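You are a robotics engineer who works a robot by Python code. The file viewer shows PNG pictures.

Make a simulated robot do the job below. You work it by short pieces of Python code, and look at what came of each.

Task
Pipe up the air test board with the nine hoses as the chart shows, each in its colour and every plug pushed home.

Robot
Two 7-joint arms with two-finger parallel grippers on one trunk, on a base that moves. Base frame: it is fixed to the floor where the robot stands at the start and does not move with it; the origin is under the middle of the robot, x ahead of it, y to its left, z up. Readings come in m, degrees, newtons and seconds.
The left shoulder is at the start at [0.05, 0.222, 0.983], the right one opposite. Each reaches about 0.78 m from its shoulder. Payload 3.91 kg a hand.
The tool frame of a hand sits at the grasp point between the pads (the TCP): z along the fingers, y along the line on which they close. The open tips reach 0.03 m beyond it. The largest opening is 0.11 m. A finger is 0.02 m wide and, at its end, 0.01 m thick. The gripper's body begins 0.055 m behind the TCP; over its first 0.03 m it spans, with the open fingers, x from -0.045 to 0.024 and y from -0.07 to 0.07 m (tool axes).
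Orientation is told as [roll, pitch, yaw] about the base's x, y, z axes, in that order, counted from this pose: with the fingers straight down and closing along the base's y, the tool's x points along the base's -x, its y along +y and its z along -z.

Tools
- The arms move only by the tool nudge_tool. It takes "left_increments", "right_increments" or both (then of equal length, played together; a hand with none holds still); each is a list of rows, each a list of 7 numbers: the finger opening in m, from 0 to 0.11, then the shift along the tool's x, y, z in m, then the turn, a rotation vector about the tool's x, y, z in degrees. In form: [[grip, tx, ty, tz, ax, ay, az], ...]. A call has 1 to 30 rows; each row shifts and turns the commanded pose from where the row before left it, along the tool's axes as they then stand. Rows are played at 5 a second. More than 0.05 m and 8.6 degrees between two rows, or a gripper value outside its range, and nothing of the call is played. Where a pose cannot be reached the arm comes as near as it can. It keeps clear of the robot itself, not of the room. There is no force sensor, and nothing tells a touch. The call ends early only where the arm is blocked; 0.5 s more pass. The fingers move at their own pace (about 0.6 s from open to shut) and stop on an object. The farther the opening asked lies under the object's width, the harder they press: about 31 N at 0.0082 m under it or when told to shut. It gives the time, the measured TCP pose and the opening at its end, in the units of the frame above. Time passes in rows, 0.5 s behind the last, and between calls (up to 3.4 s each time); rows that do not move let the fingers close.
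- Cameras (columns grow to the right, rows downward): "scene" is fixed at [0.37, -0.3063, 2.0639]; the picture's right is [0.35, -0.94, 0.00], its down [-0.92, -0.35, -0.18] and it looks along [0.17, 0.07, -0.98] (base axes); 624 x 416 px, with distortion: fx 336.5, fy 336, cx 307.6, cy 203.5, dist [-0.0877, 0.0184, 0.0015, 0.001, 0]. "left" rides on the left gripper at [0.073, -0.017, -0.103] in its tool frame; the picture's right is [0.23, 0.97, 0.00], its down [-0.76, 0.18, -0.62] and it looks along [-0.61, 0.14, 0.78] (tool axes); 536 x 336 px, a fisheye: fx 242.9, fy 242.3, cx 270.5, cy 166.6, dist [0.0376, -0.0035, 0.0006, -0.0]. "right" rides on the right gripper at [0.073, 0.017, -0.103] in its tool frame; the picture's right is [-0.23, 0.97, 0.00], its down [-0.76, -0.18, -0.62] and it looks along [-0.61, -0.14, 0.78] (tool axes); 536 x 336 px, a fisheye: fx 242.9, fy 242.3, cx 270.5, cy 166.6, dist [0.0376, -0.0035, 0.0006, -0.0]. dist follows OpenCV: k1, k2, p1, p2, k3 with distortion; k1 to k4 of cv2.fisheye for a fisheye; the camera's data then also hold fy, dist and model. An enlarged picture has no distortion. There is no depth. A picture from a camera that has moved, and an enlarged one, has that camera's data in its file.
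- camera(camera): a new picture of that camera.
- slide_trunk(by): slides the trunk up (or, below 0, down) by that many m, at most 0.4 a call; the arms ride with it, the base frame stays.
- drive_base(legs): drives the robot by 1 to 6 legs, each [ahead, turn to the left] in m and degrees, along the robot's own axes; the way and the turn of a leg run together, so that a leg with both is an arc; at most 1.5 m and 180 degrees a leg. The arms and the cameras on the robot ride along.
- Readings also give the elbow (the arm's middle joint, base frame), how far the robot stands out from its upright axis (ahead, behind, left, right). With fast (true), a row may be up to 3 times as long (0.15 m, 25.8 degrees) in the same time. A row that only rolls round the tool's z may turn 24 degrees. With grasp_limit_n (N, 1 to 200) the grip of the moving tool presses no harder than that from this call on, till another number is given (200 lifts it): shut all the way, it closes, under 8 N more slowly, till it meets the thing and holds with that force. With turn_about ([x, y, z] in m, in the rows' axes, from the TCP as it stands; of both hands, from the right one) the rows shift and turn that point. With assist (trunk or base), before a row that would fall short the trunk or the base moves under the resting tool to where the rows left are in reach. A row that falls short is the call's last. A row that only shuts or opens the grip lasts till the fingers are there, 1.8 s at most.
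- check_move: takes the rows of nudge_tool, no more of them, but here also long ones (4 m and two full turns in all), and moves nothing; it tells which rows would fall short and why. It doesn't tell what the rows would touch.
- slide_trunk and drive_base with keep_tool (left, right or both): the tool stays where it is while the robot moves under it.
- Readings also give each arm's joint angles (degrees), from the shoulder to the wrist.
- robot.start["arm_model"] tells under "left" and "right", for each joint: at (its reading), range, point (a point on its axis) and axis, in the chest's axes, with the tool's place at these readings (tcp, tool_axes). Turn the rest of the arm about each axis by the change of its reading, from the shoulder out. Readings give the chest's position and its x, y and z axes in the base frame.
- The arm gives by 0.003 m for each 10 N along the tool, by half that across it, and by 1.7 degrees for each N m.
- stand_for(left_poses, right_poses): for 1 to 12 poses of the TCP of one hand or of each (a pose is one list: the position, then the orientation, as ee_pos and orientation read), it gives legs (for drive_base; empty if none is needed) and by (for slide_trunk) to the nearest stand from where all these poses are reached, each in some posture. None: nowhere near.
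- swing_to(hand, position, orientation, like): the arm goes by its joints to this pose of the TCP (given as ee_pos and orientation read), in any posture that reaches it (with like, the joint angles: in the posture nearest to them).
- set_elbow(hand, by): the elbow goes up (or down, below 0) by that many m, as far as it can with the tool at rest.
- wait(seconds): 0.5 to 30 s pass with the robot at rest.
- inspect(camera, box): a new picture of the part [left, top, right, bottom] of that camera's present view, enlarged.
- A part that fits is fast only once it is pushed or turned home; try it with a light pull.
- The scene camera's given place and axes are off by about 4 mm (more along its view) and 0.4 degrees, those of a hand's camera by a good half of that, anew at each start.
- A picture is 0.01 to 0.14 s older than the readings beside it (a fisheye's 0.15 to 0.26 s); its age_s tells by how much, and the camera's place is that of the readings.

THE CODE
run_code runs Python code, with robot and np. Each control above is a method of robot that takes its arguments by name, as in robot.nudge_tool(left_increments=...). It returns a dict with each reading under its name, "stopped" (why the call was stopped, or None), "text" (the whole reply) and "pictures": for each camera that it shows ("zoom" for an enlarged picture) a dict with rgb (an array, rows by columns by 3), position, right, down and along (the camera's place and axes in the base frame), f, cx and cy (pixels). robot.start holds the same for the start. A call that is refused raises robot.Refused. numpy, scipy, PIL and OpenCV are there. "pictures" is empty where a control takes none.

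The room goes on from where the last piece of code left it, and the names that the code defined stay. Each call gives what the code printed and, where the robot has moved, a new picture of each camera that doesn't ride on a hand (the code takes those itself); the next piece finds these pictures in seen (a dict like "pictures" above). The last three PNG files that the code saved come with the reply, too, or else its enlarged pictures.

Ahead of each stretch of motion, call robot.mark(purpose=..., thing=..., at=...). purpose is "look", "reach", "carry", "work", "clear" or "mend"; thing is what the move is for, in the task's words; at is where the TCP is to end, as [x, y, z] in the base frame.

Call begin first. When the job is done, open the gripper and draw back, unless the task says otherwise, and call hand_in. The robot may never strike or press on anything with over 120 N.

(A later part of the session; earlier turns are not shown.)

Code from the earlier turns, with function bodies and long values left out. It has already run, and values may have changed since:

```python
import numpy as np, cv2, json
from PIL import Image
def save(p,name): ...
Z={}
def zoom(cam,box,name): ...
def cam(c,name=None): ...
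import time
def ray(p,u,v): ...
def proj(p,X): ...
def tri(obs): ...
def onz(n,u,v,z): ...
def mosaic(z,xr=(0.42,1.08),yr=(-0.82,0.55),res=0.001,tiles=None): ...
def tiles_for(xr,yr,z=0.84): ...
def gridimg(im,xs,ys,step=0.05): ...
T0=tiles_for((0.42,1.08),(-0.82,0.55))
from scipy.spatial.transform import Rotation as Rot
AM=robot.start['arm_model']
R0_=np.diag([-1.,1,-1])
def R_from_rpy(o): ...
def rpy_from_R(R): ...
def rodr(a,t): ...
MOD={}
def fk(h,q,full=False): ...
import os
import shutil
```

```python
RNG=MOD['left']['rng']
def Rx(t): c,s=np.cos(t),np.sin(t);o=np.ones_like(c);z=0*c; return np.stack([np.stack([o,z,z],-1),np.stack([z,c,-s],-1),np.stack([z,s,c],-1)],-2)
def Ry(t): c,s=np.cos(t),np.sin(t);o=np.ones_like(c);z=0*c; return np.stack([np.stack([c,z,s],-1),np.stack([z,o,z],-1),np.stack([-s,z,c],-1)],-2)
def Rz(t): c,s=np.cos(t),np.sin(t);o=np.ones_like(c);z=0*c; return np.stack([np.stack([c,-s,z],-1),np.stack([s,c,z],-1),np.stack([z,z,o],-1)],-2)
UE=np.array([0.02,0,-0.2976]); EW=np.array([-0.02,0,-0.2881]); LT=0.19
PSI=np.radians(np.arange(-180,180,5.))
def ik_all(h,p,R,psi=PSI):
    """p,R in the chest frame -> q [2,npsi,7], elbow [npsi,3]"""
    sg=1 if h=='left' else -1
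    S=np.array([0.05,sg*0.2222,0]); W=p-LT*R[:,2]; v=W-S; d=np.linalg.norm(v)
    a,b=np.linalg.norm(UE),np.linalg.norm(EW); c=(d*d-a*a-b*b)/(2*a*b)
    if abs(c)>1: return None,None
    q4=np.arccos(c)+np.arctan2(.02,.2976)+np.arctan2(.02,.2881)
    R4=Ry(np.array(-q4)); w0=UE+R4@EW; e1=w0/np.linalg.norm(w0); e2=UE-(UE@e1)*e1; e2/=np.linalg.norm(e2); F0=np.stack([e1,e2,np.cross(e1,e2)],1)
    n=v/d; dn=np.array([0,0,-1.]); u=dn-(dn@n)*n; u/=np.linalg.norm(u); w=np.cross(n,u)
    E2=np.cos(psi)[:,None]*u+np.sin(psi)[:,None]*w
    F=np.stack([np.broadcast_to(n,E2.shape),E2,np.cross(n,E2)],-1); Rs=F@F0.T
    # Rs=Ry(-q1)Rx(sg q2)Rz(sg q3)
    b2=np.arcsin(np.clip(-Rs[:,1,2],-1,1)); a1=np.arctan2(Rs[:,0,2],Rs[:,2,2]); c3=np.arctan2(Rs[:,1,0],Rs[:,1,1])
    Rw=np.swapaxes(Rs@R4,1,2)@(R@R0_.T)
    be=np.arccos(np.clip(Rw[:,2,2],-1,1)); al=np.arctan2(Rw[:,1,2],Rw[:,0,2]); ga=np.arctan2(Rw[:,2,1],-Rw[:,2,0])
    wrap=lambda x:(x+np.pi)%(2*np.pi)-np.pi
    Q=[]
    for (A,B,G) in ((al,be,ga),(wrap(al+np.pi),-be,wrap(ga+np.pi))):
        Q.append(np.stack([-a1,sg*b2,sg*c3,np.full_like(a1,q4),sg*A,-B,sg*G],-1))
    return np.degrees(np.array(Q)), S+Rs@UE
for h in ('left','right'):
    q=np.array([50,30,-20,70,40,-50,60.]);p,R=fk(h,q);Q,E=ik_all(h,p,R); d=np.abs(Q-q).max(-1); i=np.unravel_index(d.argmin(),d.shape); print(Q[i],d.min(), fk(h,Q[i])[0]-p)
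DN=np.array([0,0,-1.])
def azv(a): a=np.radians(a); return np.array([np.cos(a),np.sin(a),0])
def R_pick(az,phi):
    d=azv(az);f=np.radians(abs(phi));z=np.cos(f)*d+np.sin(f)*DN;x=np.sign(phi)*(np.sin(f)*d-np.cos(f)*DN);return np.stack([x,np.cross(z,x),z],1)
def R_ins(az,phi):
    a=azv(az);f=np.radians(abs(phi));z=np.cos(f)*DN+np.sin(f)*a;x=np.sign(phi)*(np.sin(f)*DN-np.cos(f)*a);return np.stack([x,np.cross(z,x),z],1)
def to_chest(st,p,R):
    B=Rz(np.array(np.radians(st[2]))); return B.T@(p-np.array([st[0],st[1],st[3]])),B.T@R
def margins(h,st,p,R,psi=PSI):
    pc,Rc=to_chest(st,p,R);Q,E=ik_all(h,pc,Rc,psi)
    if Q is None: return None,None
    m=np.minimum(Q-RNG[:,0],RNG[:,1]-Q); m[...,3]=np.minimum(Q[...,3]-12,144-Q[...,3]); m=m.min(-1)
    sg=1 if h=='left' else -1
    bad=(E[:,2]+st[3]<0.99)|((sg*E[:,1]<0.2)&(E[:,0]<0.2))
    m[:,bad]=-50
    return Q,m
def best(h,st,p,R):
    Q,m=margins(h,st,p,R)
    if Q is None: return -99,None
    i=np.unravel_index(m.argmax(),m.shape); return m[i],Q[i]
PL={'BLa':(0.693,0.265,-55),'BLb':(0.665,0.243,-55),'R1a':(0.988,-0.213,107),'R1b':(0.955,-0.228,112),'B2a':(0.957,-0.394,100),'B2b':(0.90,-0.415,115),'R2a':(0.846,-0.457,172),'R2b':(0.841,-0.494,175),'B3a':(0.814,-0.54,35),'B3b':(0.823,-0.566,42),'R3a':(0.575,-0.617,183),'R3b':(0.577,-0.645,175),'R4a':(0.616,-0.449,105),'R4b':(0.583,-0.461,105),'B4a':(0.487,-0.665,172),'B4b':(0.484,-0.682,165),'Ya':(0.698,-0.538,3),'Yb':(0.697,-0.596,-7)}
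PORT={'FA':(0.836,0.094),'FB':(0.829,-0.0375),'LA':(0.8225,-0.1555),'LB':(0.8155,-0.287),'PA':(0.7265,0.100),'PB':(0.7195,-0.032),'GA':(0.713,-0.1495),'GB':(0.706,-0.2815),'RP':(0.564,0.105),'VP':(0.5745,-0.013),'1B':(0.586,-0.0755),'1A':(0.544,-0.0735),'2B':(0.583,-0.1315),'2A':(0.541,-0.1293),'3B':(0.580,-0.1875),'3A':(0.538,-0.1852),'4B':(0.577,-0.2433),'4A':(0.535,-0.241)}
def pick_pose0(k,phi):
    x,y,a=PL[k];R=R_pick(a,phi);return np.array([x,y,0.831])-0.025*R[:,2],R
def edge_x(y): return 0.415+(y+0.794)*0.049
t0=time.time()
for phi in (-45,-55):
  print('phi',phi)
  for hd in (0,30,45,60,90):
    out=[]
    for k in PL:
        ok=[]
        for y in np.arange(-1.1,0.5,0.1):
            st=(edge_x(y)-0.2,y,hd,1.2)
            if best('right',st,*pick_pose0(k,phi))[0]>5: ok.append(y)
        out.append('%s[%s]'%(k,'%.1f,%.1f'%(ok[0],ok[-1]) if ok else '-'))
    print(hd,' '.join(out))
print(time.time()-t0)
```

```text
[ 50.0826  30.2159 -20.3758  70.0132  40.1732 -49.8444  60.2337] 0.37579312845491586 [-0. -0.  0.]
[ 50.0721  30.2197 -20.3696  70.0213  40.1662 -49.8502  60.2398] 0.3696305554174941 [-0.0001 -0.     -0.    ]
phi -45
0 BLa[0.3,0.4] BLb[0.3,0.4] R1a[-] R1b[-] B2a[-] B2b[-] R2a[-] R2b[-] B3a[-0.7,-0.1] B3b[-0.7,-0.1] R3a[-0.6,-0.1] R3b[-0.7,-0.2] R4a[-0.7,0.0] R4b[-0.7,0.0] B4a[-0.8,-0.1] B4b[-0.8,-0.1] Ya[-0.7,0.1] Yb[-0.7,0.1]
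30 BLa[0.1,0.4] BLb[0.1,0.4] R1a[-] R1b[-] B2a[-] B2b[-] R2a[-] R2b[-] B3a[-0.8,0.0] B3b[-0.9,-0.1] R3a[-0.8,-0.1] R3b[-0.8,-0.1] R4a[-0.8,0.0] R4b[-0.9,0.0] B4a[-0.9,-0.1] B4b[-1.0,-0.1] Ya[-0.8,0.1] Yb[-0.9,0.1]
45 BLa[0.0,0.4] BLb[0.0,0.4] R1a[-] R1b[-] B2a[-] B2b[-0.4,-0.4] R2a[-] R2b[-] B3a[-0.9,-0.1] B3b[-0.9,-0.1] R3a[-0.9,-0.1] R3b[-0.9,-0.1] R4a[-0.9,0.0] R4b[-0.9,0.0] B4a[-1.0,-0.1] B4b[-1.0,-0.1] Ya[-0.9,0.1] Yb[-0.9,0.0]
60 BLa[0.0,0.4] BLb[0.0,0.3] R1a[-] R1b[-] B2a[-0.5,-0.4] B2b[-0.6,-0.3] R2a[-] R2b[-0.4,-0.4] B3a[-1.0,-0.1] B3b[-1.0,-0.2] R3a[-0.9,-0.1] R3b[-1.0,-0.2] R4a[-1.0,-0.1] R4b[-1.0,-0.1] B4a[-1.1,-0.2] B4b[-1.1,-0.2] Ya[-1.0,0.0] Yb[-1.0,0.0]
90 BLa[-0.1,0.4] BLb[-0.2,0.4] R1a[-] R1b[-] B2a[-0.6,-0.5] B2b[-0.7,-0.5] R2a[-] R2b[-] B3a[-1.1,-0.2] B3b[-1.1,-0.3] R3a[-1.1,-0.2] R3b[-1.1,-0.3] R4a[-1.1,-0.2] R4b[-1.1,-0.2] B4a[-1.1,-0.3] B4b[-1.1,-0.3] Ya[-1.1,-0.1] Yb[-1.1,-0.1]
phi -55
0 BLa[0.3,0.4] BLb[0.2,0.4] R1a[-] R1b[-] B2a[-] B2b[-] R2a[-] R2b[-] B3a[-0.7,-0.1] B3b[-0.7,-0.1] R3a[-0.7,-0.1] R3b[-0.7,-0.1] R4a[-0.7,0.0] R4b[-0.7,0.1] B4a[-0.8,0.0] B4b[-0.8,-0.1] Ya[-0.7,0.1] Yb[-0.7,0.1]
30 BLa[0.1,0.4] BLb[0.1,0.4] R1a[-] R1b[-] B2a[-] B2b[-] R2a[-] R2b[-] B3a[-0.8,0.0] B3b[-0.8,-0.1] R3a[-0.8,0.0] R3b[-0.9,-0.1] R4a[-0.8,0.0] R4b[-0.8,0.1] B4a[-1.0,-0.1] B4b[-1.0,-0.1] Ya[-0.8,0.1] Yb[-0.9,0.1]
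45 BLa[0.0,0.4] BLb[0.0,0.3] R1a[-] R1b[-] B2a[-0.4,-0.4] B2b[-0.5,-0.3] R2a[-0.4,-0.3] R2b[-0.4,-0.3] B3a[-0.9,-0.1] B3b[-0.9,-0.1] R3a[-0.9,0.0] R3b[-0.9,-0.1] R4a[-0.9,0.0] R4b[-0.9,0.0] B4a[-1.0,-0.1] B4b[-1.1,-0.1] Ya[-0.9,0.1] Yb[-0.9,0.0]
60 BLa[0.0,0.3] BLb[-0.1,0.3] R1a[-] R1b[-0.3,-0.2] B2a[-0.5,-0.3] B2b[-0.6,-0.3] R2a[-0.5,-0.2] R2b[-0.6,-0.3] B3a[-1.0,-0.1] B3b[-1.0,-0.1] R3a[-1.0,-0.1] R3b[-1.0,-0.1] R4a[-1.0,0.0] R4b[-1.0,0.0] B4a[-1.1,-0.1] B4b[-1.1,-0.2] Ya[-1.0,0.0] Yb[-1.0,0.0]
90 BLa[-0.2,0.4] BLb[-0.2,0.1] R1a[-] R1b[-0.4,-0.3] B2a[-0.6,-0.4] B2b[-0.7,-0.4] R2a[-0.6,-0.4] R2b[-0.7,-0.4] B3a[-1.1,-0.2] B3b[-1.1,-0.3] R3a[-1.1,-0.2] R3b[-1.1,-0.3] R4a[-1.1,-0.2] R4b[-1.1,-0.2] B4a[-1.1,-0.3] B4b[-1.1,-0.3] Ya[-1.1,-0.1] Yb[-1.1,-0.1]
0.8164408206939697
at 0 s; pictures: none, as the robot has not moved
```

```python
def C_tool(phi,clear=0.006,s=0.004):
    f=np.radians(abs(phi)); up=np.array([-np.cos(f),0,-np.sin(f)]); tip=np.array([-np.sin(f),0,np.cos(f)])
    return np.array([0.01,0,0.03])+clear*up+s*tip
def pick_pose0(k,phi):
    x,y,a=PL[k];R=R_pick(a,phi);return np.array([x,y,0.831])-R@C_tool(phi),R
def ins_pose0(k,az,phi):
    R=R_ins(az,phi);return np.array([*PORT[k],0.8935])-R@C_tool(phi),R
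res=[]
for hd in (50,60,70,80,87):
  for y in np.arange(-0.6,-0.15,0.05):
    for cz in (1.1,1.17,1.23):
        st=(edge_x(y)-0.19,y,hd,cz)
        ms={k:max(best('right',st,*pick_pose0(k,ph))[0] for ph in(-45,-52)) for k in PL if k[:2]!='BL'}
        res.append((sum(v>4 for v in ms.values()),sum(min(max(v,0),15) for v in ms.values()),st,[k for k,v in ms.items() if v<=4]))
res.sort(key=lambda r:(-r[0],-r[1]))
for r in res[:15]: print(r[0],round(r[1]),np.round(r[2],3),r[3])
def azr(h,st,k,phi=-45,thr=8):
    ok=[a for a in range(-180,180,15) if best(h,st,*ins_pose0(k,a,phi))[0]>thr]; return ok
for st in [(0.245,-0.4,70,1.17),(0.245,-0.4,87,1.17),(0.255,-0.15,87,1.17)]:
    print(st)
    for k in PORT: print(k,azr('right',st,k))
```

```text
16 240 [ 0.254 -0.2   60.     1.1  ] []
16 240 [ 0.249 -0.3   70.     1.17 ] []
16 240 [ 0.252 -0.25  70.     1.1  ] []
16 240 [ 0.249 -0.3   80.     1.17 ] []
16 238 [ 0.254 -0.2   50.     1.1  ] []
16 237 [ 0.247 -0.35  80.     1.17 ] []
16 236 [ 0.252 -0.25  60.     1.17 ] []
16 235 [ 0.252 -0.25  60.     1.1  ] []
16 234 [ 0.247 -0.35  87.     1.17 ] []
16 231 [ 0.249 -0.3   70.     1.1  ] []
16 231 [ 0.244 -0.4   87.     1.17 ] []
16 231 [ 0.247 -0.35  70.     1.17 ] []
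16 228 [ 0.247 -0.35  80.     1.1  ] []
16 227 [ 0.249 -0.3   60.     1.17 ] []
16 224 [ 0.244 -0.4   80.     1.17 ] []
(0.245, -0.4, 70, 1.17)
FA [0, 15, 30, 45, 60, 75, 90, 105]
FB [-45, -30, -15, 0, 15, 30, 45, 60, 75, 90, 105, 120, 135]
LA [-90, -75, -60, -45, -30, -15, 0, 15, 30, 45, 60, 75, 90, 105, 120, 135, 150, 165]
LB [-180, -165, -150, -135, -120, -105, -90, -75, -60, -45, -30, -15, 0, 45, 60, 75, 90, 105, 120, 135, 150, 165]
PA [0, 15, 30, 45, 60, 75, 90, 105, 120, 135]
PB [-180, -60, -45, -30, -15, 0, 15, 30, 45, 60, 75, 90, 105, 120, 135, 150, 165]
GA [-180, -165, -150, -135, -120, -105, -90, -75, -60, -45, -30, -15, 0, 15, 30, 75, 90, 105, 120, 135, 150, 165]
GB [-180, -165, -150, -135, -120, -105, -90, -75, -60, -45, -30, 90, 105, 120, 135, 150, 165]
RP [0, 15, 30, 45, 60, 75, 90, 105, 120, 135, 150, 165]
VP [-180, -165, -150, -45, -30, -15, 0, 15, 30, 45, 60, 75, 90, 105, 120, 135, 150, 165]
1B [-180, -165, -150, -135, -120, -105, -90, -75, -60, -45, -30, -15, 0, 15, 30, 45, 90, 105, 120, 135, 150, 165]
1A [-180, -165, -150, -135, -120, -105, -90, -75, -60, -45, -30, -15, 0, 15, 30, 45, 105, 120, 135, 150, 165]
2B [-180, -165, -150, -135, -120, -105, -90, -75, -60, -45, -30, -15, 0, 15, 120, 135, 150, 165]
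2A [-180, -165, -150, -135, -120, -105, -90, -75, -60, -45, -30, -15, 0, 15, 30, 135, 150, 165]
3B [-180, -165, -150, -135, -120, -105, -90, -75, -60, -45, -30, -15, 0, 135, 150, 165]
3A [-180, -165, -150, -135, -120, -105, -90, -75, -60, -45, -30, -15, 0, 150, 165]
4B [-180, -165, -150, -135, -120, -105, -90, -75, -60, -45, -30, -15, 135, 150, 165]
4A [-180, -165, -150, -135, -120, -105, -90, -75, -60, -45, -30, -15, 150, 165]
(0.245, -0.4, 87, 1.17)
FA [-15, 0, 15, 30, 45, 60, 75, 90, 105, 120]
FB [-60, -45, -30, -15, 0, 15, 30, 45, 60, 75, 90, 105, 120, 135, 150]
LA [-180, -120, -105, -90, -75, -60, -45, -30, -15, 0, 15, 30, 45, 60, 75, 90, 105, 120, 135, 150, 165]
LB [-180, -165, -150, -135, -120, -105, -90, -75, -60, -45, -30, -15, 45, 60, 75, 90, 105, 120, 135, 150, 165]
PA [-30, -15, 0, 15, 30, 45, 60, 75, 90, 105, 120, 135, 150]
PB [-180, -165, -150, -90, -75, -60, -45, -30, -15, 0, 15, 30, 45, 60, 75, 90, 105, 120, 135, 150, 165]
GA [-180, -165, -150, -135, -120, -105, -90, -75, -60, -45, -30, -15, 0, 90, 105, 120, 135, 150, 165]
GB [-180, -165, -150, -135, -120, -105, -90, -75, -60, 90, 105, 120, 135, 150, 165]
RP [-180, -165, -30, -15, 0, 15, 30, 45, 60, 75, 90, 105, 120, 135, 150, 165]
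VP [-180, -165, -150, -135, -120, -105, -90, -75, -60, -45, -30, -15, 0, 15, 30, 45, 105, 120, 135, 150, 165]
1B [-180, -165, -150, -135, -120, -105, -90, -75, -60, -45, -30, -15, 0, 15, 120, 135, 150, 165]
1A [-180, -165, -150, -135, -120, -105, -90, -75, -60, -45, -30, -15, 0, 15, 135, 150, 165]
2B [-180, -165, -150, -135, -120, -105, -90, -75, -60, -45, -30, -15, 0, 135, 150, 165]
2A [-180, -165, -150, -135, -120, -105, -90, -75, -60, -45, -30, -15, 0, 150, 165]
3B [-180, -165, -150, -135, -120, -105, -90, -75, -60, -45, -30, 135, 150, 165]
3A [-180, -165, -150, -135, -120, -105, -90, -75, -60, -45, -30, -15, 150, 165]
4B [-180, -165, -150, -135, -120, -105, -90, -75, -60, -45, 150, 165]
4A [-180, -165, -150, -135, -120, -105, -90, -75, -60, -45, 165]
(0.255, -0.15, 87, 1.17)
FA [-180, -120, -105, -90, -75, -60, -45, -30, -15, 0, 15, 30, 45, 60, 75, 90, 105, 120, 135, 150, 165]
FB [-180, -165, -150, -135, -120, -105, -90, -75, -60, -45, -30, -15, 45, 60, 75, 90, 105, 120, 135, 150, 165]
LA [-180, -165, -150, -135, -120, -105, -90, -75, -60, -45, 30, 45, 60, 75, 90, 105, 120, 135, 150, 165]
LB [-180, -165, -150, -135, -120, -105, -90, -75, -60, -45, -15, 0, 15, 30, 60, 75, 90]
PA [-180, -165, -150, -135, -120, -105, -90, -75, -60, -45, -30, -15, 0, 90, 105, 120, 135, 150, 165]
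PB [-180, -165, -150, -135, -120, -105, -90, -75, -60, 90, 105, 120, 135, 150, 165]
GA [-180, -165, -150, -135, -120, -105, -90, 60, 75, 90, 105, 120, 135, 150, 165]
GB [-180, -165, -150, -135, -120, -105, -90, 135, 150, 165]
RP [-180, -165, -150, -135, -120, -105, -90, -75, -60, -45, -30, -15, 0, 150, 165]
VP [-180, -165, -150, -135, -120, -105, -90, -75, -60, 150, 165]
1B [-180, -165, -150, -135, -120, -105, 135, 150, 165]
1A [-165, -150, -135, -120]
2B [-180, -165, -150, -135, 120, 135, 150, 165]
2A []
3B [-180, -165, -150, 90, 105, 120, 135, 150, 165]
3A [-180, 90, 120, 135, 150, 165]
4B [-180, -165, -150, 105, 120, 135, 150, 165]
4A [-180, -165, 90, 105, 120, 135, 150, 165]
at 0 s; pictures: none, as the robot has not moved
```

```python
for z in (0.5,0.53,0.56):
    print(z,[onz('Lz1',*uv,z) for uv in [(192,180),(252,200),(280,150),(28,135),(93,155)]])
zoom('left',[0,0,280,120],'Lz2')
zoom('right',[300,0,536,120],'Rz2')
zoom('scene',[140,310,260,400],'robot4')
for z in (0.1,0.3,0.6,0.9): print(z,[onz('robot2',*uv,z) for uv in [(372,370),(405,350),(500,200),(285,383),(157,330),(380,315)]])
```

```text
0.5 [array([0.2023, 0.0557, 0.5   ]), array([0.2043, 0.1391, 0.5   ]), array([0.1492, 0.1512, 0.5   ]), array([ 0.2062, -0.1544,  0.5   ]), array([ 0.2068, -0.0729,  0.5   ])]
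0.53 [array([0.2023, 0.0508, 0.53  ]), array([0.2042, 0.1309, 0.53  ]), array([0.1512, 0.1425, 0.53  ]), array([ 0.206 , -0.1511,  0.53  ]), array([ 0.2065, -0.0728,  0.53  ])]
0.56 [array([0.2022, 0.0458, 0.56  ]), array([0.204 , 0.1227, 0.56  ]), array([0.1533, 0.1338, 0.56  ]), array([ 0.2058, -0.1478,  0.56  ]), array([ 0.2063, -0.0727,  0.56  ])]
Lz2 244.7 524.6 524.6 (536, 536, 3)
Rz2 265.2 -32.8 568.5 (536, 536, 3)
robot4 1408.1 781.6 -450.4 (414, 624, 3)
0.1 [array([-0.4371, -0.0705,  0.1   ]), array([-0.3731, -0.1232,  0.1   ]), array([-0.0004, -0.2024,  0.1   ]), array([-0.5299,  0.1   ,  0.1   ]), array([-0.532 ,  0.4156,  0.1   ]), array([-0.3259, -0.0415,  0.1   ])]
0.3 [array([-0.3549, -0.0945,  0.3   ]), array([-0.2974, -0.1418,  0.3   ]), array([ 0.0373, -0.213 ,  0.3   ]), array([-0.4382,  0.0587,  0.3   ]), array([-0.4401,  0.3421,  0.3   ]), array([-0.255 , -0.0685,  0.3   ])]
0.6 [array([-0.2316, -0.1305,  0.6   ]), array([-0.1839, -0.1698,  0.6   ]), array([ 0.0939, -0.2289,  0.6   ]), array([-0.3008, -0.0034,  0.6   ]), array([-0.3023,  0.2318,  0.6   ]), array([-0.1487, -0.109 ,  0.6   ])]
0.9 [array([-0.1083, -0.1666,  0.9   ]), array([-0.0704, -0.1978,  0.9   ]), array([ 0.1505, -0.2448,  0.9   ]), array([-0.1633, -0.0655,  0.9   ]), array([-0.1646,  0.1215,  0.9   ]), array([-0.0424, -0.1494,  0.9   ])]
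at 0 s; pictures: Lz2.png, Rz2.png, robot4.png
```

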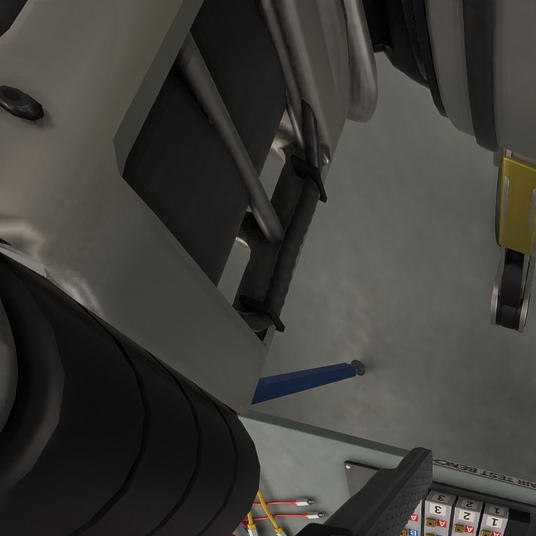

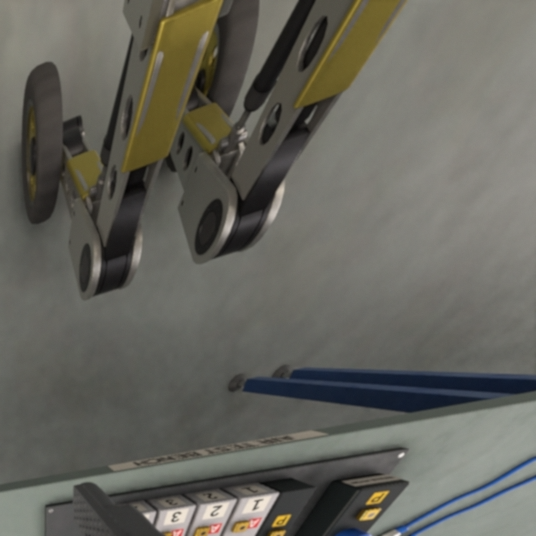

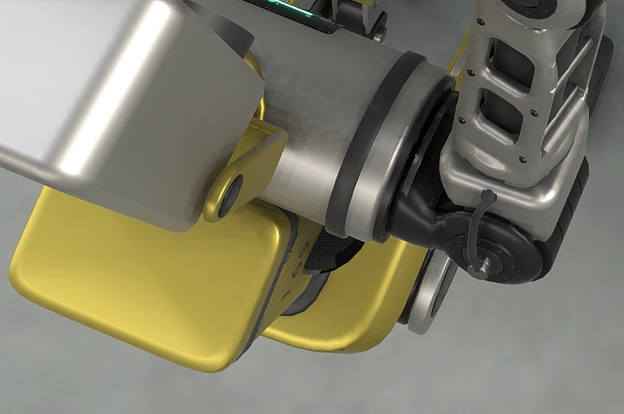

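```python
print('kneeR',tri([('Lz1',62,152),('Rz2',108,288)]),'kneeL',tri([('Lz1',228,196),('Rz2',228,252)]))
print('wheelR',onz('Rz2',36,222,0.15),onz('Rz2',25,150,0.15),onz('Rz2',42,62,0.15))
for clr in (0.22,0.205):
  res=[]
  for hd in (55,65,75,87):
    for y in np.arange(-0.5,-0.15,0.025):
      for cz in (1.08,1.13,1.18,1.23):
        st=(edge_x(y)-clr,y,hd,cz)
        ms={k:max(best('right',st,*pick_pose0(k,ph))[0] for ph in(-45,-52)) for k in PL if k[:2]!='BL'}
        res.append((sum(v>4 for v in ms.values()),sum(min(max(v,0),15) for v in ms.values()),st,[k for k,v in ms.items() if v<=4]))
  res.sort(key=lambda r:(-r[0],-r[1]))
  print(clr)
  for r in res[:12]: print(r[0],round(r[1]),np.round(r[2],3),r[3])
```

```text
kneeR (array([ 0.2062, -0.1167,  0.4136]), [0.0079, 0.0079]) kneeL (array([0.2039, 0.131 , 0.394 ]), [0.0045, 0.0045])
wheelR [ 0.0179 -0.2073  0.15  ] [-0.0944 -0.2251  0.15  ] [-0.1911 -0.1807  0.15  ]
0.22
16 224 [ 0.219 -0.3   75.     1.08 ] []
15 220 [ 0.218 -0.325 75.     1.08 ] ['R1a']
15 220 [ 0.22  -0.275 65.     1.08 ] ['R1a']
15 220 [ 0.218 -0.325 75.     1.13 ] ['R1a']
15 218 [ 0.219 -0.3   65.     1.13 ] ['R1a']
15 216 [ 0.217 -0.35  75.     1.13 ] ['R1a']
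15 212 [ 0.218 -0.325 65.     1.13 ] ['R1a']
15 212 [ 0.219 -0.3   65.     1.08 ] ['R1a']
15 206 [ 0.22  -0.275 55.     1.08 ] ['R1a']
15 206 [ 0.222 -0.25  55.     1.08 ] ['R1a']
15 205 [ 0.213 -0.425 87.     1.13 ] ['R1a']
15 202 [ 0.216 -0.375 87.     1.13 ] ['R1a']
0.205
16 239 [ 0.234 -0.3   75.     1.13 ] []
16 237 [ 0.237 -0.25  65.     1.08 ] []
16 235 [ 0.234 -0.3   75.     1.08 ] []
16 235 [ 0.233 -0.325 75.     1.13 ] []
16 233 [ 0.235 -0.275 65.     1.08 ] []
16 233 [ 0.235 -0.275 65.     1.13 ] []
16 233 [ 0.237 -0.25  65.     1.13 ] []
16 231 [ 0.235 -0.275 75.     1.13 ] []
16 230 [ 0.238 -0.225 55.     1.08 ] []
16 226 [ 0.234 -0.3   65.     1.13 ] []
16 223 [ 0.237 -0.25  55.     1.08 ] []
16 220 [ 0.231 -0.375 87.     1.13 ] []
at 0 s; pictures: none, as the robot has not moved
```

```python
def rows_between(p0,R0,poses,grip):
    rows=[];p,R=p0.copy(),R0.copy()
    for i,(p1,R1) in enumerate(poses):
        g=grip[i] if np.ndim(grip) else grip
        rows.append([float(g),*(R.T@(p1-p)).tolist(),*Rot.from_matrix(R.T@R1).as_rotvec(degrees=True).tolist()]);p,R=p1,R1
    return rows
p0=np.array([0.317,-0.459,1.1414]);R0=R_from_rpy([0,0,0])
Rin=Rx(np.array(np.radians(45)))@R0
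print(Rin[:,2])
poses=[(np.array([0.25,-0.5,0.8]),R0),(np.array([-0.08,-0.36,0.7]),Rin)]+[(np.array([-0.08,y,0.7]),Rin) for y in np.arange(-0.34,-0.12,0.02)]
r=robot.check_move(right_increments=rows_between(p0,R0,poses,0.0)); print(r['text']); print(r.keys())
zoom('scene',[205,290,285,400],'robot5')
```

```text
[ 0.      0.7071 -0.7071]
right hand would fall short: row 9, 10, 11, 12, 13, 14 (row 9: the arm would meet the robot's body; short by 0.006 m and 0.0 degrees; no clear posture reaches the last pose from here; it does with the base 0.1 m ahead and 0.0 to the left; with assist the robot looks for a place from which the rows are in reach)
dict_keys(['stopped', 'text', 'right hand would fall short', 'pictures'])
robot5 1192.6 541.0 -308.6 (414, 624, 3)
at 0 s; pictures: scene, robot5.png
```

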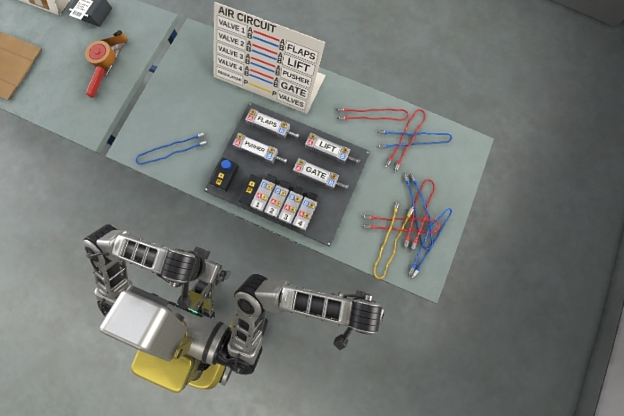

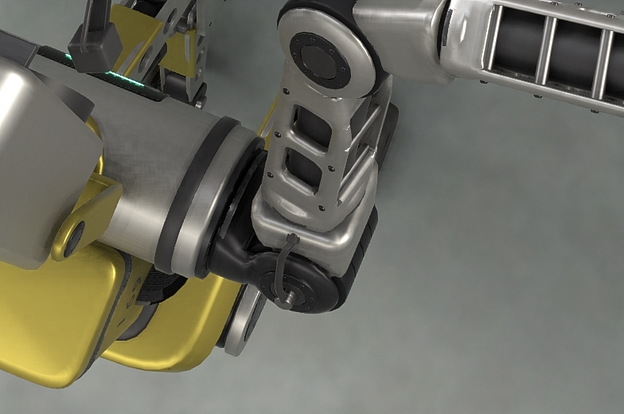

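```python
import re
Rin=Rx(np.array(np.radians(60)))@R0
for z in (0.58,0.66,0.74,0.82):
    out=[]
    for x in (-0.18,-0.1,-0.02,0.06,0.14):
        ysr=np.arange(-0.28,-0.03,0.01)
        poses=[(np.array([0.25,-0.5,0.85]),R0),(np.array([x,-0.36,z]),Rin)]+[(np.array([x,y,z]),Rin) for y in ysr]
        t=robot.check_move(right_increments=rows_between(p0,R0,poses,0.0))['text']
        m=re.search(r'\(row (\d+): ([^;]*);',t)
        out.append('%.2f:%s'%(x,('%.2f %s'%(ysr[int(m.group(1))-3]+0.03,m.group(2)[-12:]) if int(m.group(1))>2 else 'r%s %s'%(m.group(1),m.group(2))) if m else 'free'))
    print(z,out)
```

```text
0.58 ['-0.18:free', "-0.10:-0.21 robot's body", "-0.02:-0.21 robot's body", "0.06:-0.21 robot's body", "0.14:-0.21 robot's body"]
0.66 ['-0.18:free', "-0.10:-0.18 robot's body", "-0.02:-0.18 robot's body", "0.06:-0.18 robot's body", "0.14:-0.15 robot's body"]
0.74 ['-0.18:free', "-0.10:-0.18 robot's body", "-0.02:-0.18 robot's body", '0.06:-0.18 he shoulder)', '0.14:-0.15 he shoulder)']
0.82 ['-0.18:free', '-0.10:-0.16 he shoulder)', '-0.02:-0.22 he shoulder)', '0.06:-0.23 he shoulder)', '0.14:-0.21 he shoulder)']
at 0 s; pictures: scene
```

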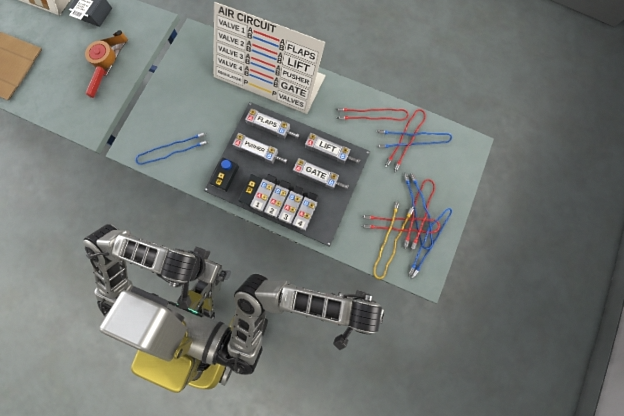

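```python
pL=np.array([0.2742,-0.0537,1.162])
Rf=Rz(np.array(np.radians(150)))@Ry(np.array(np.radians(-50)))@R0
print(Rf[:,2])
for z in (0.7,0.8):
    out=[]
    for y in (-0.15,-0.08,0):
        xsr=np.arange(0.26,0.03,-0.01)
        poses=[(np.array([0.3,-0.4,0.85]),Rz(np.array(np.radians(75)))@R0),(np.array([0.28,y,z]),Rf)]+[(np.array([x,y,z]),Rf) for x in xsr]
        t=robot.check_move(right_increments=rows_between(p0,R0,poses,0.0))['text']
        m=re.search(r'\(row (\d+): ([^;]*);',t)
        out.append('%.2f:%s'%(y,('%.2f %s'%(xsr[int(m.group(1))-3]-0.025,m.group(2)[-32:]) if int(m.group(1))>2 else 'r%s %s'%(m.group(1),m.group(2))) if m else 'free'))
    print(z,out)
def rngs(l):
    if not l: return '-'
    s=[];a=b=l[0]
    for v in l[1:]:
        if v==b+15:b=v
        else: s.append('%d..%d'%(a,b));a=b=v
    s.append('%d..%d'%(a,b));return ','.join(s)
for y in (-0.35,-0.42,-0.5):
  for cz in (1.14,1.22):
    st=(edge_x(y)-0.22,y,87,cz); print(np.round(st,3))
    print('  ',' '.join('%s:%d/%d'%(k,best('right',st,*pick_pose0(k,-45))[0],best('right',st,*pick_pose0(k,-55))[0]) for k in PL if k[:2]!='BL'))
    print('  ',' | '.join('%s %s'%(k,rngs(azr('right',st,k))) for k in PORT))
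```

```text
[-0.6634  0.383  -0.6428]
0.7 ['-0.15:r2 the arm would meet the other arm', '-0.08:r2 the arm would meet the other arm', '0.00:r2 the arm would meet the other arm']
0.8 ['-0.15:r2 the arm would meet the other arm', '-0.08:r2 the arm would meet the other arm', '0.00:r2 the arm would meet the other arm']
[ 0.217 -0.35  87.     1.14 ]
   R1a:-99/-99 R1b:-99/19 B2a:-99/-99 B2b:-99/14 R2a:-99/0 R2b:-99/17 B3a:14/6 B3b:10/17 R3a:9/9 R3b:20/18 R4a:7/24 R4b:12/18 B4a:21/20 B4b:18/20 Ya:9/17 Yb:15/23
   FA -30..120 | FB -75..150 | LA -135..165 | LB -180..-30,30..165 | PA -45..165 | PB -180..-150,-120..30,60..165 | GA -180..-45,90..165 | GB -180..-60,75..165 | RP -180..-150,-60..165 | VP -180..15,120..165 | 1B -180..-15,120..165 | 1A -180..0,135..165 | 2B -180..-30,135..165 | 2A -180..-30,150..165 | 3B -180..-60,135..165 | 3A -180..-60,165..165 | 4B -180..-105,135..165 | 4A -180..-90,165..165
[ 0.217 -0.35  87.     1.22 ]
   R1a:-99/-99 R1b:-99/-99 B2a:-99/-99 B2b:-99/-99 R2a:-99/-99 R2b:-99/-99 B3a:22/31 B3b:27/28 R3a:28/29 R3b:27/29 R4a:22/24 R4b:21/24 B4a:25/26 B4b:24/23 Ya:17/26 Yb:21/25
   FA -30..120 | FB -75..135 | LA -120..165 | LB -180..150 | PA -45..150 | PB -180..165 | GA -180..0,60..165 | GB -180..-45,60..165 | RP -180..-165,-60..165 | VP -180..45,90..165 | 1B -180..15,105..165 | 1A -180..15,120..165 | 2B -180..-15,120..165 | 2A -180..0,135..165 | 3B -180..-30,120..165 | 3A -180..-30,135..165 | 4B -180..-60,105..165 | 4A -180..-60,135..165
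[ 0.213 -0.42  87.     1.14 ]
   R1a:-99/-99 R1b:-99/14 B2a:-99/20 B2b:12/23 R2a:-99/23 R2b:-99/23 B3a:20/29 B3b:11/24 R3a:41/34 R3b:2/38 R4a:25/19 R4b:23/16 B4a:18/19 B4b:26/17 Ya:6/6 Yb:-24/11
   FA -15..105 | FB -60..135 | LA -105..165 | LB -180..0,30..165 | PA -15..135 | PB -180..-180,-75..165 | GA -180..-45,0..0,75..165 | GB -180..-45,90..165 | RP -180..-180,-30..165 | VP -180..-135,-90..60,90..165 | 1B -180..15,105..165 | 1A -180..15,120..165 | 2B -180..0,120..165 | 2A -180..0,135..165 | 3B -180..-30,135..165 | 3A -180..-15,150..165 | 4B -180..-45,135..165 | 4A -180..-45,150..165
[ 0.213 -0.42  87.     1.22 ]
   R1a:-99/-99 R1b:-99/-99 B2a:-99/-99 B2b:-99/20 R2a:-99/17 R2b:-99/15 B3a:28/19 B3b:25/24 R3a:1/2 R3b:29/31 R4a:4/29 R4b:19/5 B4a:32/27 B4b:26/28 Ya:15/-12 Yb:22/22
   FA 0..105 | FB -45..135 | LA -90..150 | LB -180..165 | PA -15..135 | PB -75..165 | GA -180..165 | GB -180..-30,60..165 | RP -15..165 | VP -180..165 | 1B -180..45,90..165 | 1A -180..45,105..165 | 2B -180..15,105..165 | 2A -180..15,120..165 | 3B -180..0,120..165 | 3A -180..0,135..165 | 4B -180..-30,120..165 | 4A -180..-15,135..165
[ 0.209 -0.5   87.     1.14 ]
   R1a:-99/-99 R1b:-99/-99 B2a:17/29 B2b:23/33 R2a:5/27 R2b:7/27 B3a:27/27 B3b:27/35 R3a:32/24 R3b:38/29 R4a:17/11 R4b:13/6 B4a:26/19 B4b:27/24 Ya:-2/-2 Yb:0/1
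   FA 15..90 | FB -30..120 | LA -75..150 | LB -120..165 | PA 15..120 | PB -45..150 | GA -180..-165,-105..165 | GB -180..-45,90..165 | RP 0..150 | VP -180..-165,-45..165 | 1B -180..-150,-75..165 | 1A -180..-135,-75..165 | 2B -180..30,105..165 | 2A -180..30,120..165 | 3B -180..0,120..165 | 3A -180..15,135..165 | 4B -180..-15,135..165 | 4A -180..-15,150..165
[ 0.209 -0.5   87.     1.22 ]
   R1a:-99/-99 R1b:-99/-99 B2a:-99/4 B2b:1/29 R2a:-99/21 R2b:-99/23 B3a:34/36 B3b:25/43 R3a:34/33 R3b:22/30 R4a:25/21 R4b:20/17 B4a:36/8 B4b:24/33 Ya:-5/10 Yb:13/13
   FA 30..75 | FB -15..120 | LA -60..135 | LB -120..165 | PA 15..105 | PB -30..150 | GA -180..-165,-90..165 | GB -180..0,60..165 | RP 15..150 | VP -180..-180,-30..165 | 1B -180..-150,-75..165 | 1A -180..-135,-75..165 | 2B -180..165 | 2A -180..165 | 3B -180..30,105..165 | 3A -180..30,105..165 | 4B -180..0,105..165 | 4A -180..0,120..165
at 0 s; pictures: scene
```

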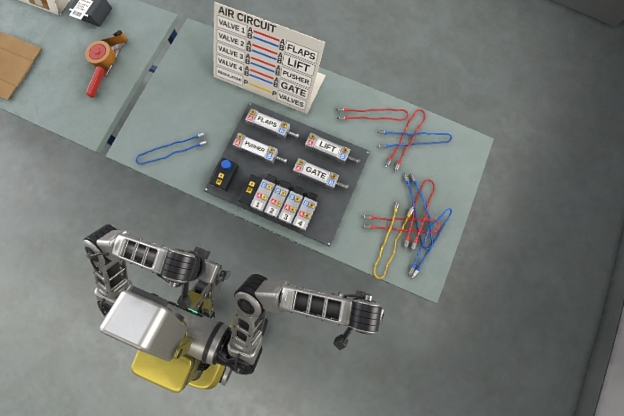

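```python
LOG=[]
def state(r):
    global ST,LAST
    LAST=r; b=r['robot x, y, heading']; ST=(b[0],b[1],b[2],r['chest position'][2]); LOG.append({k:v for k,v in r.items() if k not in('pictures','text')}); return r
robot.mark(purpose='reach',thing='hoses',at=[0.68,-0.19,1.14])
r=state(robot.drive_base(legs=[[0,-77],[0.64,0],[0,124]])); print(r['text'])
```

```text
time: 11.8
left_ee_pos: [0.367, -0.4802, 1.1619]
left_orientation: [-0.1, -0.1, 43.5]
left_gripper_width: 0.1098
left_joint angles: [140.7, -0.7, -77.4, 66.5, -43.3, 115.2, -95.7]
left_elbow: [0.1654, -0.3236, 1.217]
right_ee_pos: [0.6766, -0.7447, 1.1408]
right_orientation: [0.0, 0.0, 43.4]
right_gripper_width: 0.1101
right_joint angles: [135.0, -6.1, 78.4, 71.6, 48.5, 115.2, 100.0]
right_elbow: [0.4638, -0.6037, 1.1936]
trunk travel left (down, up): [-0.225, 0.257]
robot x, y, heading: [0.1303, -0.6289, 43.4]
stands out: [0.362, 0.293, 0.293, 0.529]
chest position: [0.1326, -0.6285, 0.9829]
chest axes: [[0.7264, 0.6872, 0.0], [-0.6872, 0.7264, 0.0], [-0.0001, 0.0, 1.0]]
at 12 s; pictures: scene
```

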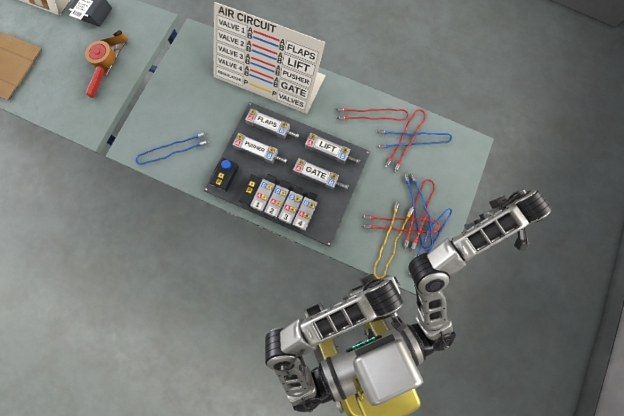

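```python
cam('left','L1');cam('right','R1')
r=state(robot.drive_base(legs=[[0.18,44.5]])); print(r['text'])
cam('left','L2');cam('right','R2')
```

```text
time: 14.6
left_ee_pos: [0.2659, -0.2, 1.1625]
left_orientation: [-0.1, 0.0, 88.0]
left_gripper_width: 0.1098
left_joint angles: [140.7, -0.7, -77.4, 66.5, -43.3, 115.2, -95.7]
left_elbow: [0.0119, -0.2288, 1.2153]
right_ee_pos: [0.6738, -0.17, 1.1413]
right_orientation: [0.0, 0.0, 87.9]
right_gripper_width: 0.1101
right_joint angles: [135.0, -6.0, 78.4, 71.5, 48.6, 115.2, 100.0]
right_elbow: [0.4222, -0.2211, 1.1954]
trunk travel left (down, up): [-0.225, 0.257]
robot x, y, heading: [0.2032, -0.4741, 88.1]
stands out: [0.362, 0.293, 0.293, 0.529]
chest position: [0.2025, -0.4711, 0.9838]
chest axes: [[0.0356, 0.9994, -0.0001], [-0.9994, 0.0356, 0.0], [0.0, 0.0001, 1.0]]
at 15 s; pictures: scene, R1.png, L2.png, R2.png
```

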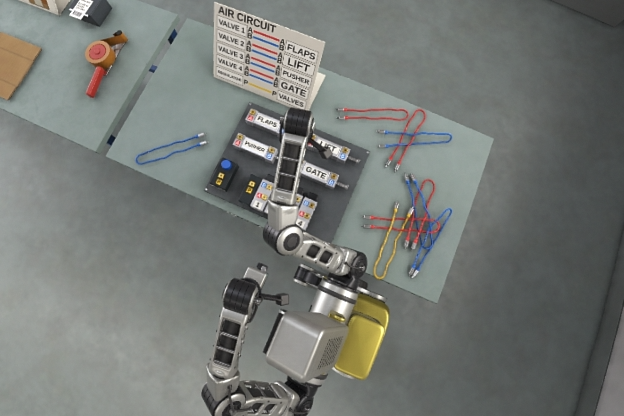

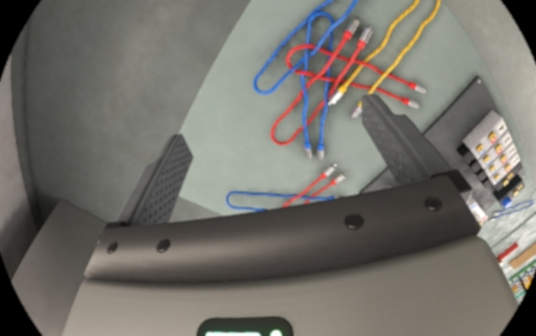

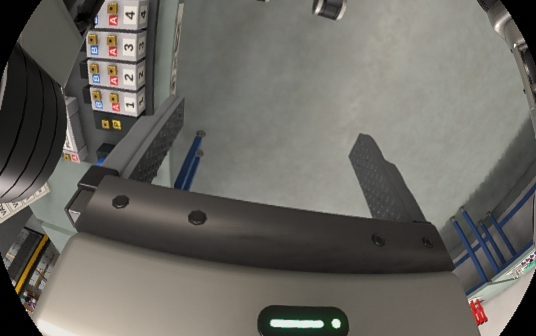

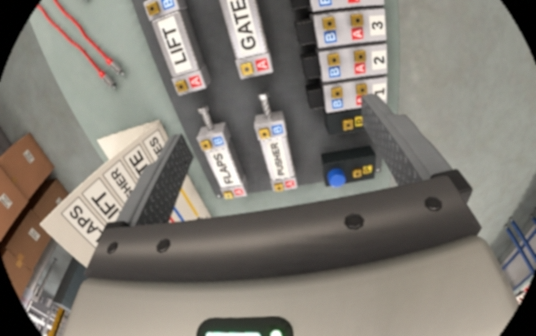

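```python
def projN(p,X):
    D=np.asarray(X,float)-p['position']; a=D@p['along']
    return np.stack([p['cx']+p['f']*(D@p['right'])/a,p['cy']+p['f']*(D@p['down'])/a],-1)
def rect(p,c,half=0.015,res=0.0001):
    g=np.arange(-half,half+res/2,res); X,Y=np.meshgrid(c[0]-g,c[1]-g,indexing='ij'); P=np.stack([X,Y,np.full_like(X,c[2])],-1)
    uv=projN(p,P).astype(np.float32); return cv2.remap(p['rgb'],uv[...,0],uv[...,1],cv2.INTER_CUBIC),g
def find_hole(p,c,search=0.007):
    im,g=rect(p,c,search+0.008); f=im.astype(np.float32); ye=((f[...,0]+f[...,1])/2-f[...,2])/(f.sum(-1)/3+25)
    yy,xx=np.mgrid[-70:71,-70:71]; rr=np.hypot(xx,yy)
    t=np.zeros(rr.shape,np.float32); ring=(rr>36)&(rr<62); disc=rr<27; t[ring]=1/ring.sum(); t[disc]=-1/disc.sum()
    s=cv2.filter2D(ye,-1,t); n=len(g); k=int(search/0.0001); m=n//2; sub=s[m-k:m+k+1,m-k:m+k+1]
    i,j=np.unravel_index(sub.argmax(),sub.shape); sc=sub.max(); i+=m-k;j+=m-k
    ci,cj=float(i),float(j)
    for it in range(3):
        Yg,Xg=np.mgrid[0:n,0:n]; r2=np.hypot(Yg-ci,Xg-cj); hi=np.median(ye[(r2>40)&(r2<58)]); lo=np.median(ye[r2<18])
        w=np.clip(((hi-ye)/(hi-lo+1e-6)-0.3)/0.4,0,1)*(r2<46)
        if w.sum()<10: break
        ci,cj=(w*Yg).sum()/w.sum(),(w*Xg).sum()/w.sum()
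    X=np.array([c[0]-(g[0]+ci*0.0001),c[1]-(g[0]+cj*0.0001),c[2]]); rad=np.sqrt(w.sum()/np.pi)*0.0001
    vis=im.copy(); cv2.circle(vis,(int(round(cj)),int(round(ci))),30,(0,255,0),1)
    return X,projN(p,X),float(sc),rad,vis
def zoom_at(camn,full,X,size=None):
    uv=proj(full,X); H,W=full['rgb'].shape[:2]
    if camn=='scene': w,h=(104,69) if size is None else (size,size*2//3)
    else: w=h=size or 60
    if not(3<uv[0]<W-3 and 3<uv[1]<H-3) or (np.asarray(X)-full['position'])@full['along']<=0: return None
    l=int(round(min(max(uv[0]-w/2,0),W-w)));t=int(round(min(max(uv[1]-h/2,0),H-h)))
    return robot.inspect(camera=camn,box=[l,t,l+w,t+h])['pictures']['zoom']
def sheet(ims,labels=None,n=6,size=200):
    out=[]
    for i,im in enumerate(ims):
        im=cv2.resize(im,(size,size),interpolation=cv2.INTER_AREA)
        if labels: cv2.putText(im,labels[i],(3,14),0,0.45,(255,255,255),1)
        out.append(im)
    while len(out)%n: out.append(np.zeros((size,size,3),np.uint8))
    return np.vstack([np.hstack(out[i:i+n]) for i in range(0,len(out),n)])
PZ=0.881
OBS=[]  # (camera, view id, picture (pose only), port, uv)
def light(p): return {k:v for k,v in p.items() if k!='rgb'}
ims=[];lb=[]
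for k,(x,y) in PORT.items():
    c=np.array([x,y,PZ]); tb=max(T0,key=lambda t:min(*(projN(t,c)),*(np.array([623,413])-projN(t,c))))
    X,uv,sc,rad,vis=find_hole(tb,c); OBS.append(('scene','S',light(tb),k,uv)); ims.append(vis); lb.append('%s %.2f %.1f'%(k,sc,rad*1e3)); print(k,X)
Image.fromarray(sheet(ims,lb)).save('a.png')
CAND={}
for camn,nm in (('right','R2'),('left','L2')):
    ims=[];lb=[]
    for k,(x,y) in PORT.items():
        c=np.array([x,y,PZ]); z=zoom_at(camn,Z[nm],c)
        if z is None: continue
        X,uv,sc,rad,vis=find_hole(z,c); CAND[nm,k]=(camn,nm,light(z),k,uv); ims.append(vis); lb.append('%s %.2f %.1f'%(k,sc,rad*1e3)); print(nm,k,(X-c)*1e3,round(z['f']))
    Image.fromarray(sheet(ims,lb)).save(nm+'s.png')
```

```text
FA [0.8365 0.094  0.881 ]
FB [ 0.8293 -0.0378  0.881 ]
LA [ 0.8227 -0.1555  0.881 ]
LB [ 0.8155 -0.2871  0.881 ]
PA [0.7269 0.1    0.881 ]
PB [ 0.7197 -0.0318  0.881 ]
GA [ 0.7132 -0.1496  0.881 ]
GB [ 0.7059 -0.2812  0.881 ]
RP [0.564  0.1053 0.881 ]
VP [ 0.5746 -0.0129  0.881 ]
1B [ 0.5862 -0.0755  0.881 ]
1A [ 0.5443 -0.0733  0.881 ]
2B [ 0.5831 -0.1314  0.881 ]
2A [ 0.5412 -0.1291  0.881 ]
3B [ 0.5801 -0.1874  0.881 ]
3A [ 0.5383 -0.1851  0.881 ]
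4B [ 0.577  -0.2433  0.881 ]
4A [ 0.5352 -0.241   0.881 ]
R2 FA [-0.0959 -4.8491  0.    ] 2000
R2 FB [ 0.4412 -5.5547  0.    ] 1992
R2 LA [ 1.1586 -6.1896  0.    ] 1716
R2 LB [ 1.6201 -7.4762  0.    ] 1220
R2 PA [-0.9909 -5.1836  0.    ] 2000
R2 PB [-0.6074 -5.4604  0.    ] 2000
R2 GA [-0.0291 -6.5155  0.    ] 1824
R2 RP [-2.3459 -5.3745  0.    ] 1897
R2 VP [-1.796  -6.0773  0.    ] 1887
R2 1B [6.3441 4.1528 0.    ] 1853
R2 1A [-1.7165 -6.3278  0.    ] 1704
R2 2B [-4.9009  5.6742  0.    ] 1664
R2 2A [-1.6464 -6.8061  0.    ] 1547
R2 3B [6.4487 6.0388 0.    ] 1426
R2 3A [-1.4678 -7.3433  0.    ] 1331
L2 FA [ 3.9513 -1.6768  0.    ] 785
L2 FB [ 2.2853 -0.5306  0.    ] 271
L2 LA [0.2689 5.2436 0.    ] 314
L2 PA [2.1734 1.6884 0.    ] 1032
L2 PB [6.09   2.1953 0.    ] 819
L2 GA [ 5.729  -7.3539  0.    ] 309
L2 RP [4.3405 2.1919 0.    ] 1464
L2 VP [1.5287 0.0473 0.    ] 1271
L2 1B [ 2.0781 -0.3848  0.    ] 1106
L2 1A [ 1.7877 -0.2878  0.    ] 1254
L2 2B [ 2.3658 -0.6297  0.    ] 997
L2 2A [ 2.1577 -0.8407  0.    ] 1141
L2 3B [ 2.6401 -0.91    0.    ] 866
L2 3A [ 2.4331 -1.1159  0.    ] 1009
L2 4B [-2.9662 -3.0814  0.    ] 825
L2 4A [ 2.6709 -1.5479  0.    ] 969
at 15 s; pictures: a.png, R2s.png, L2s.png
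```

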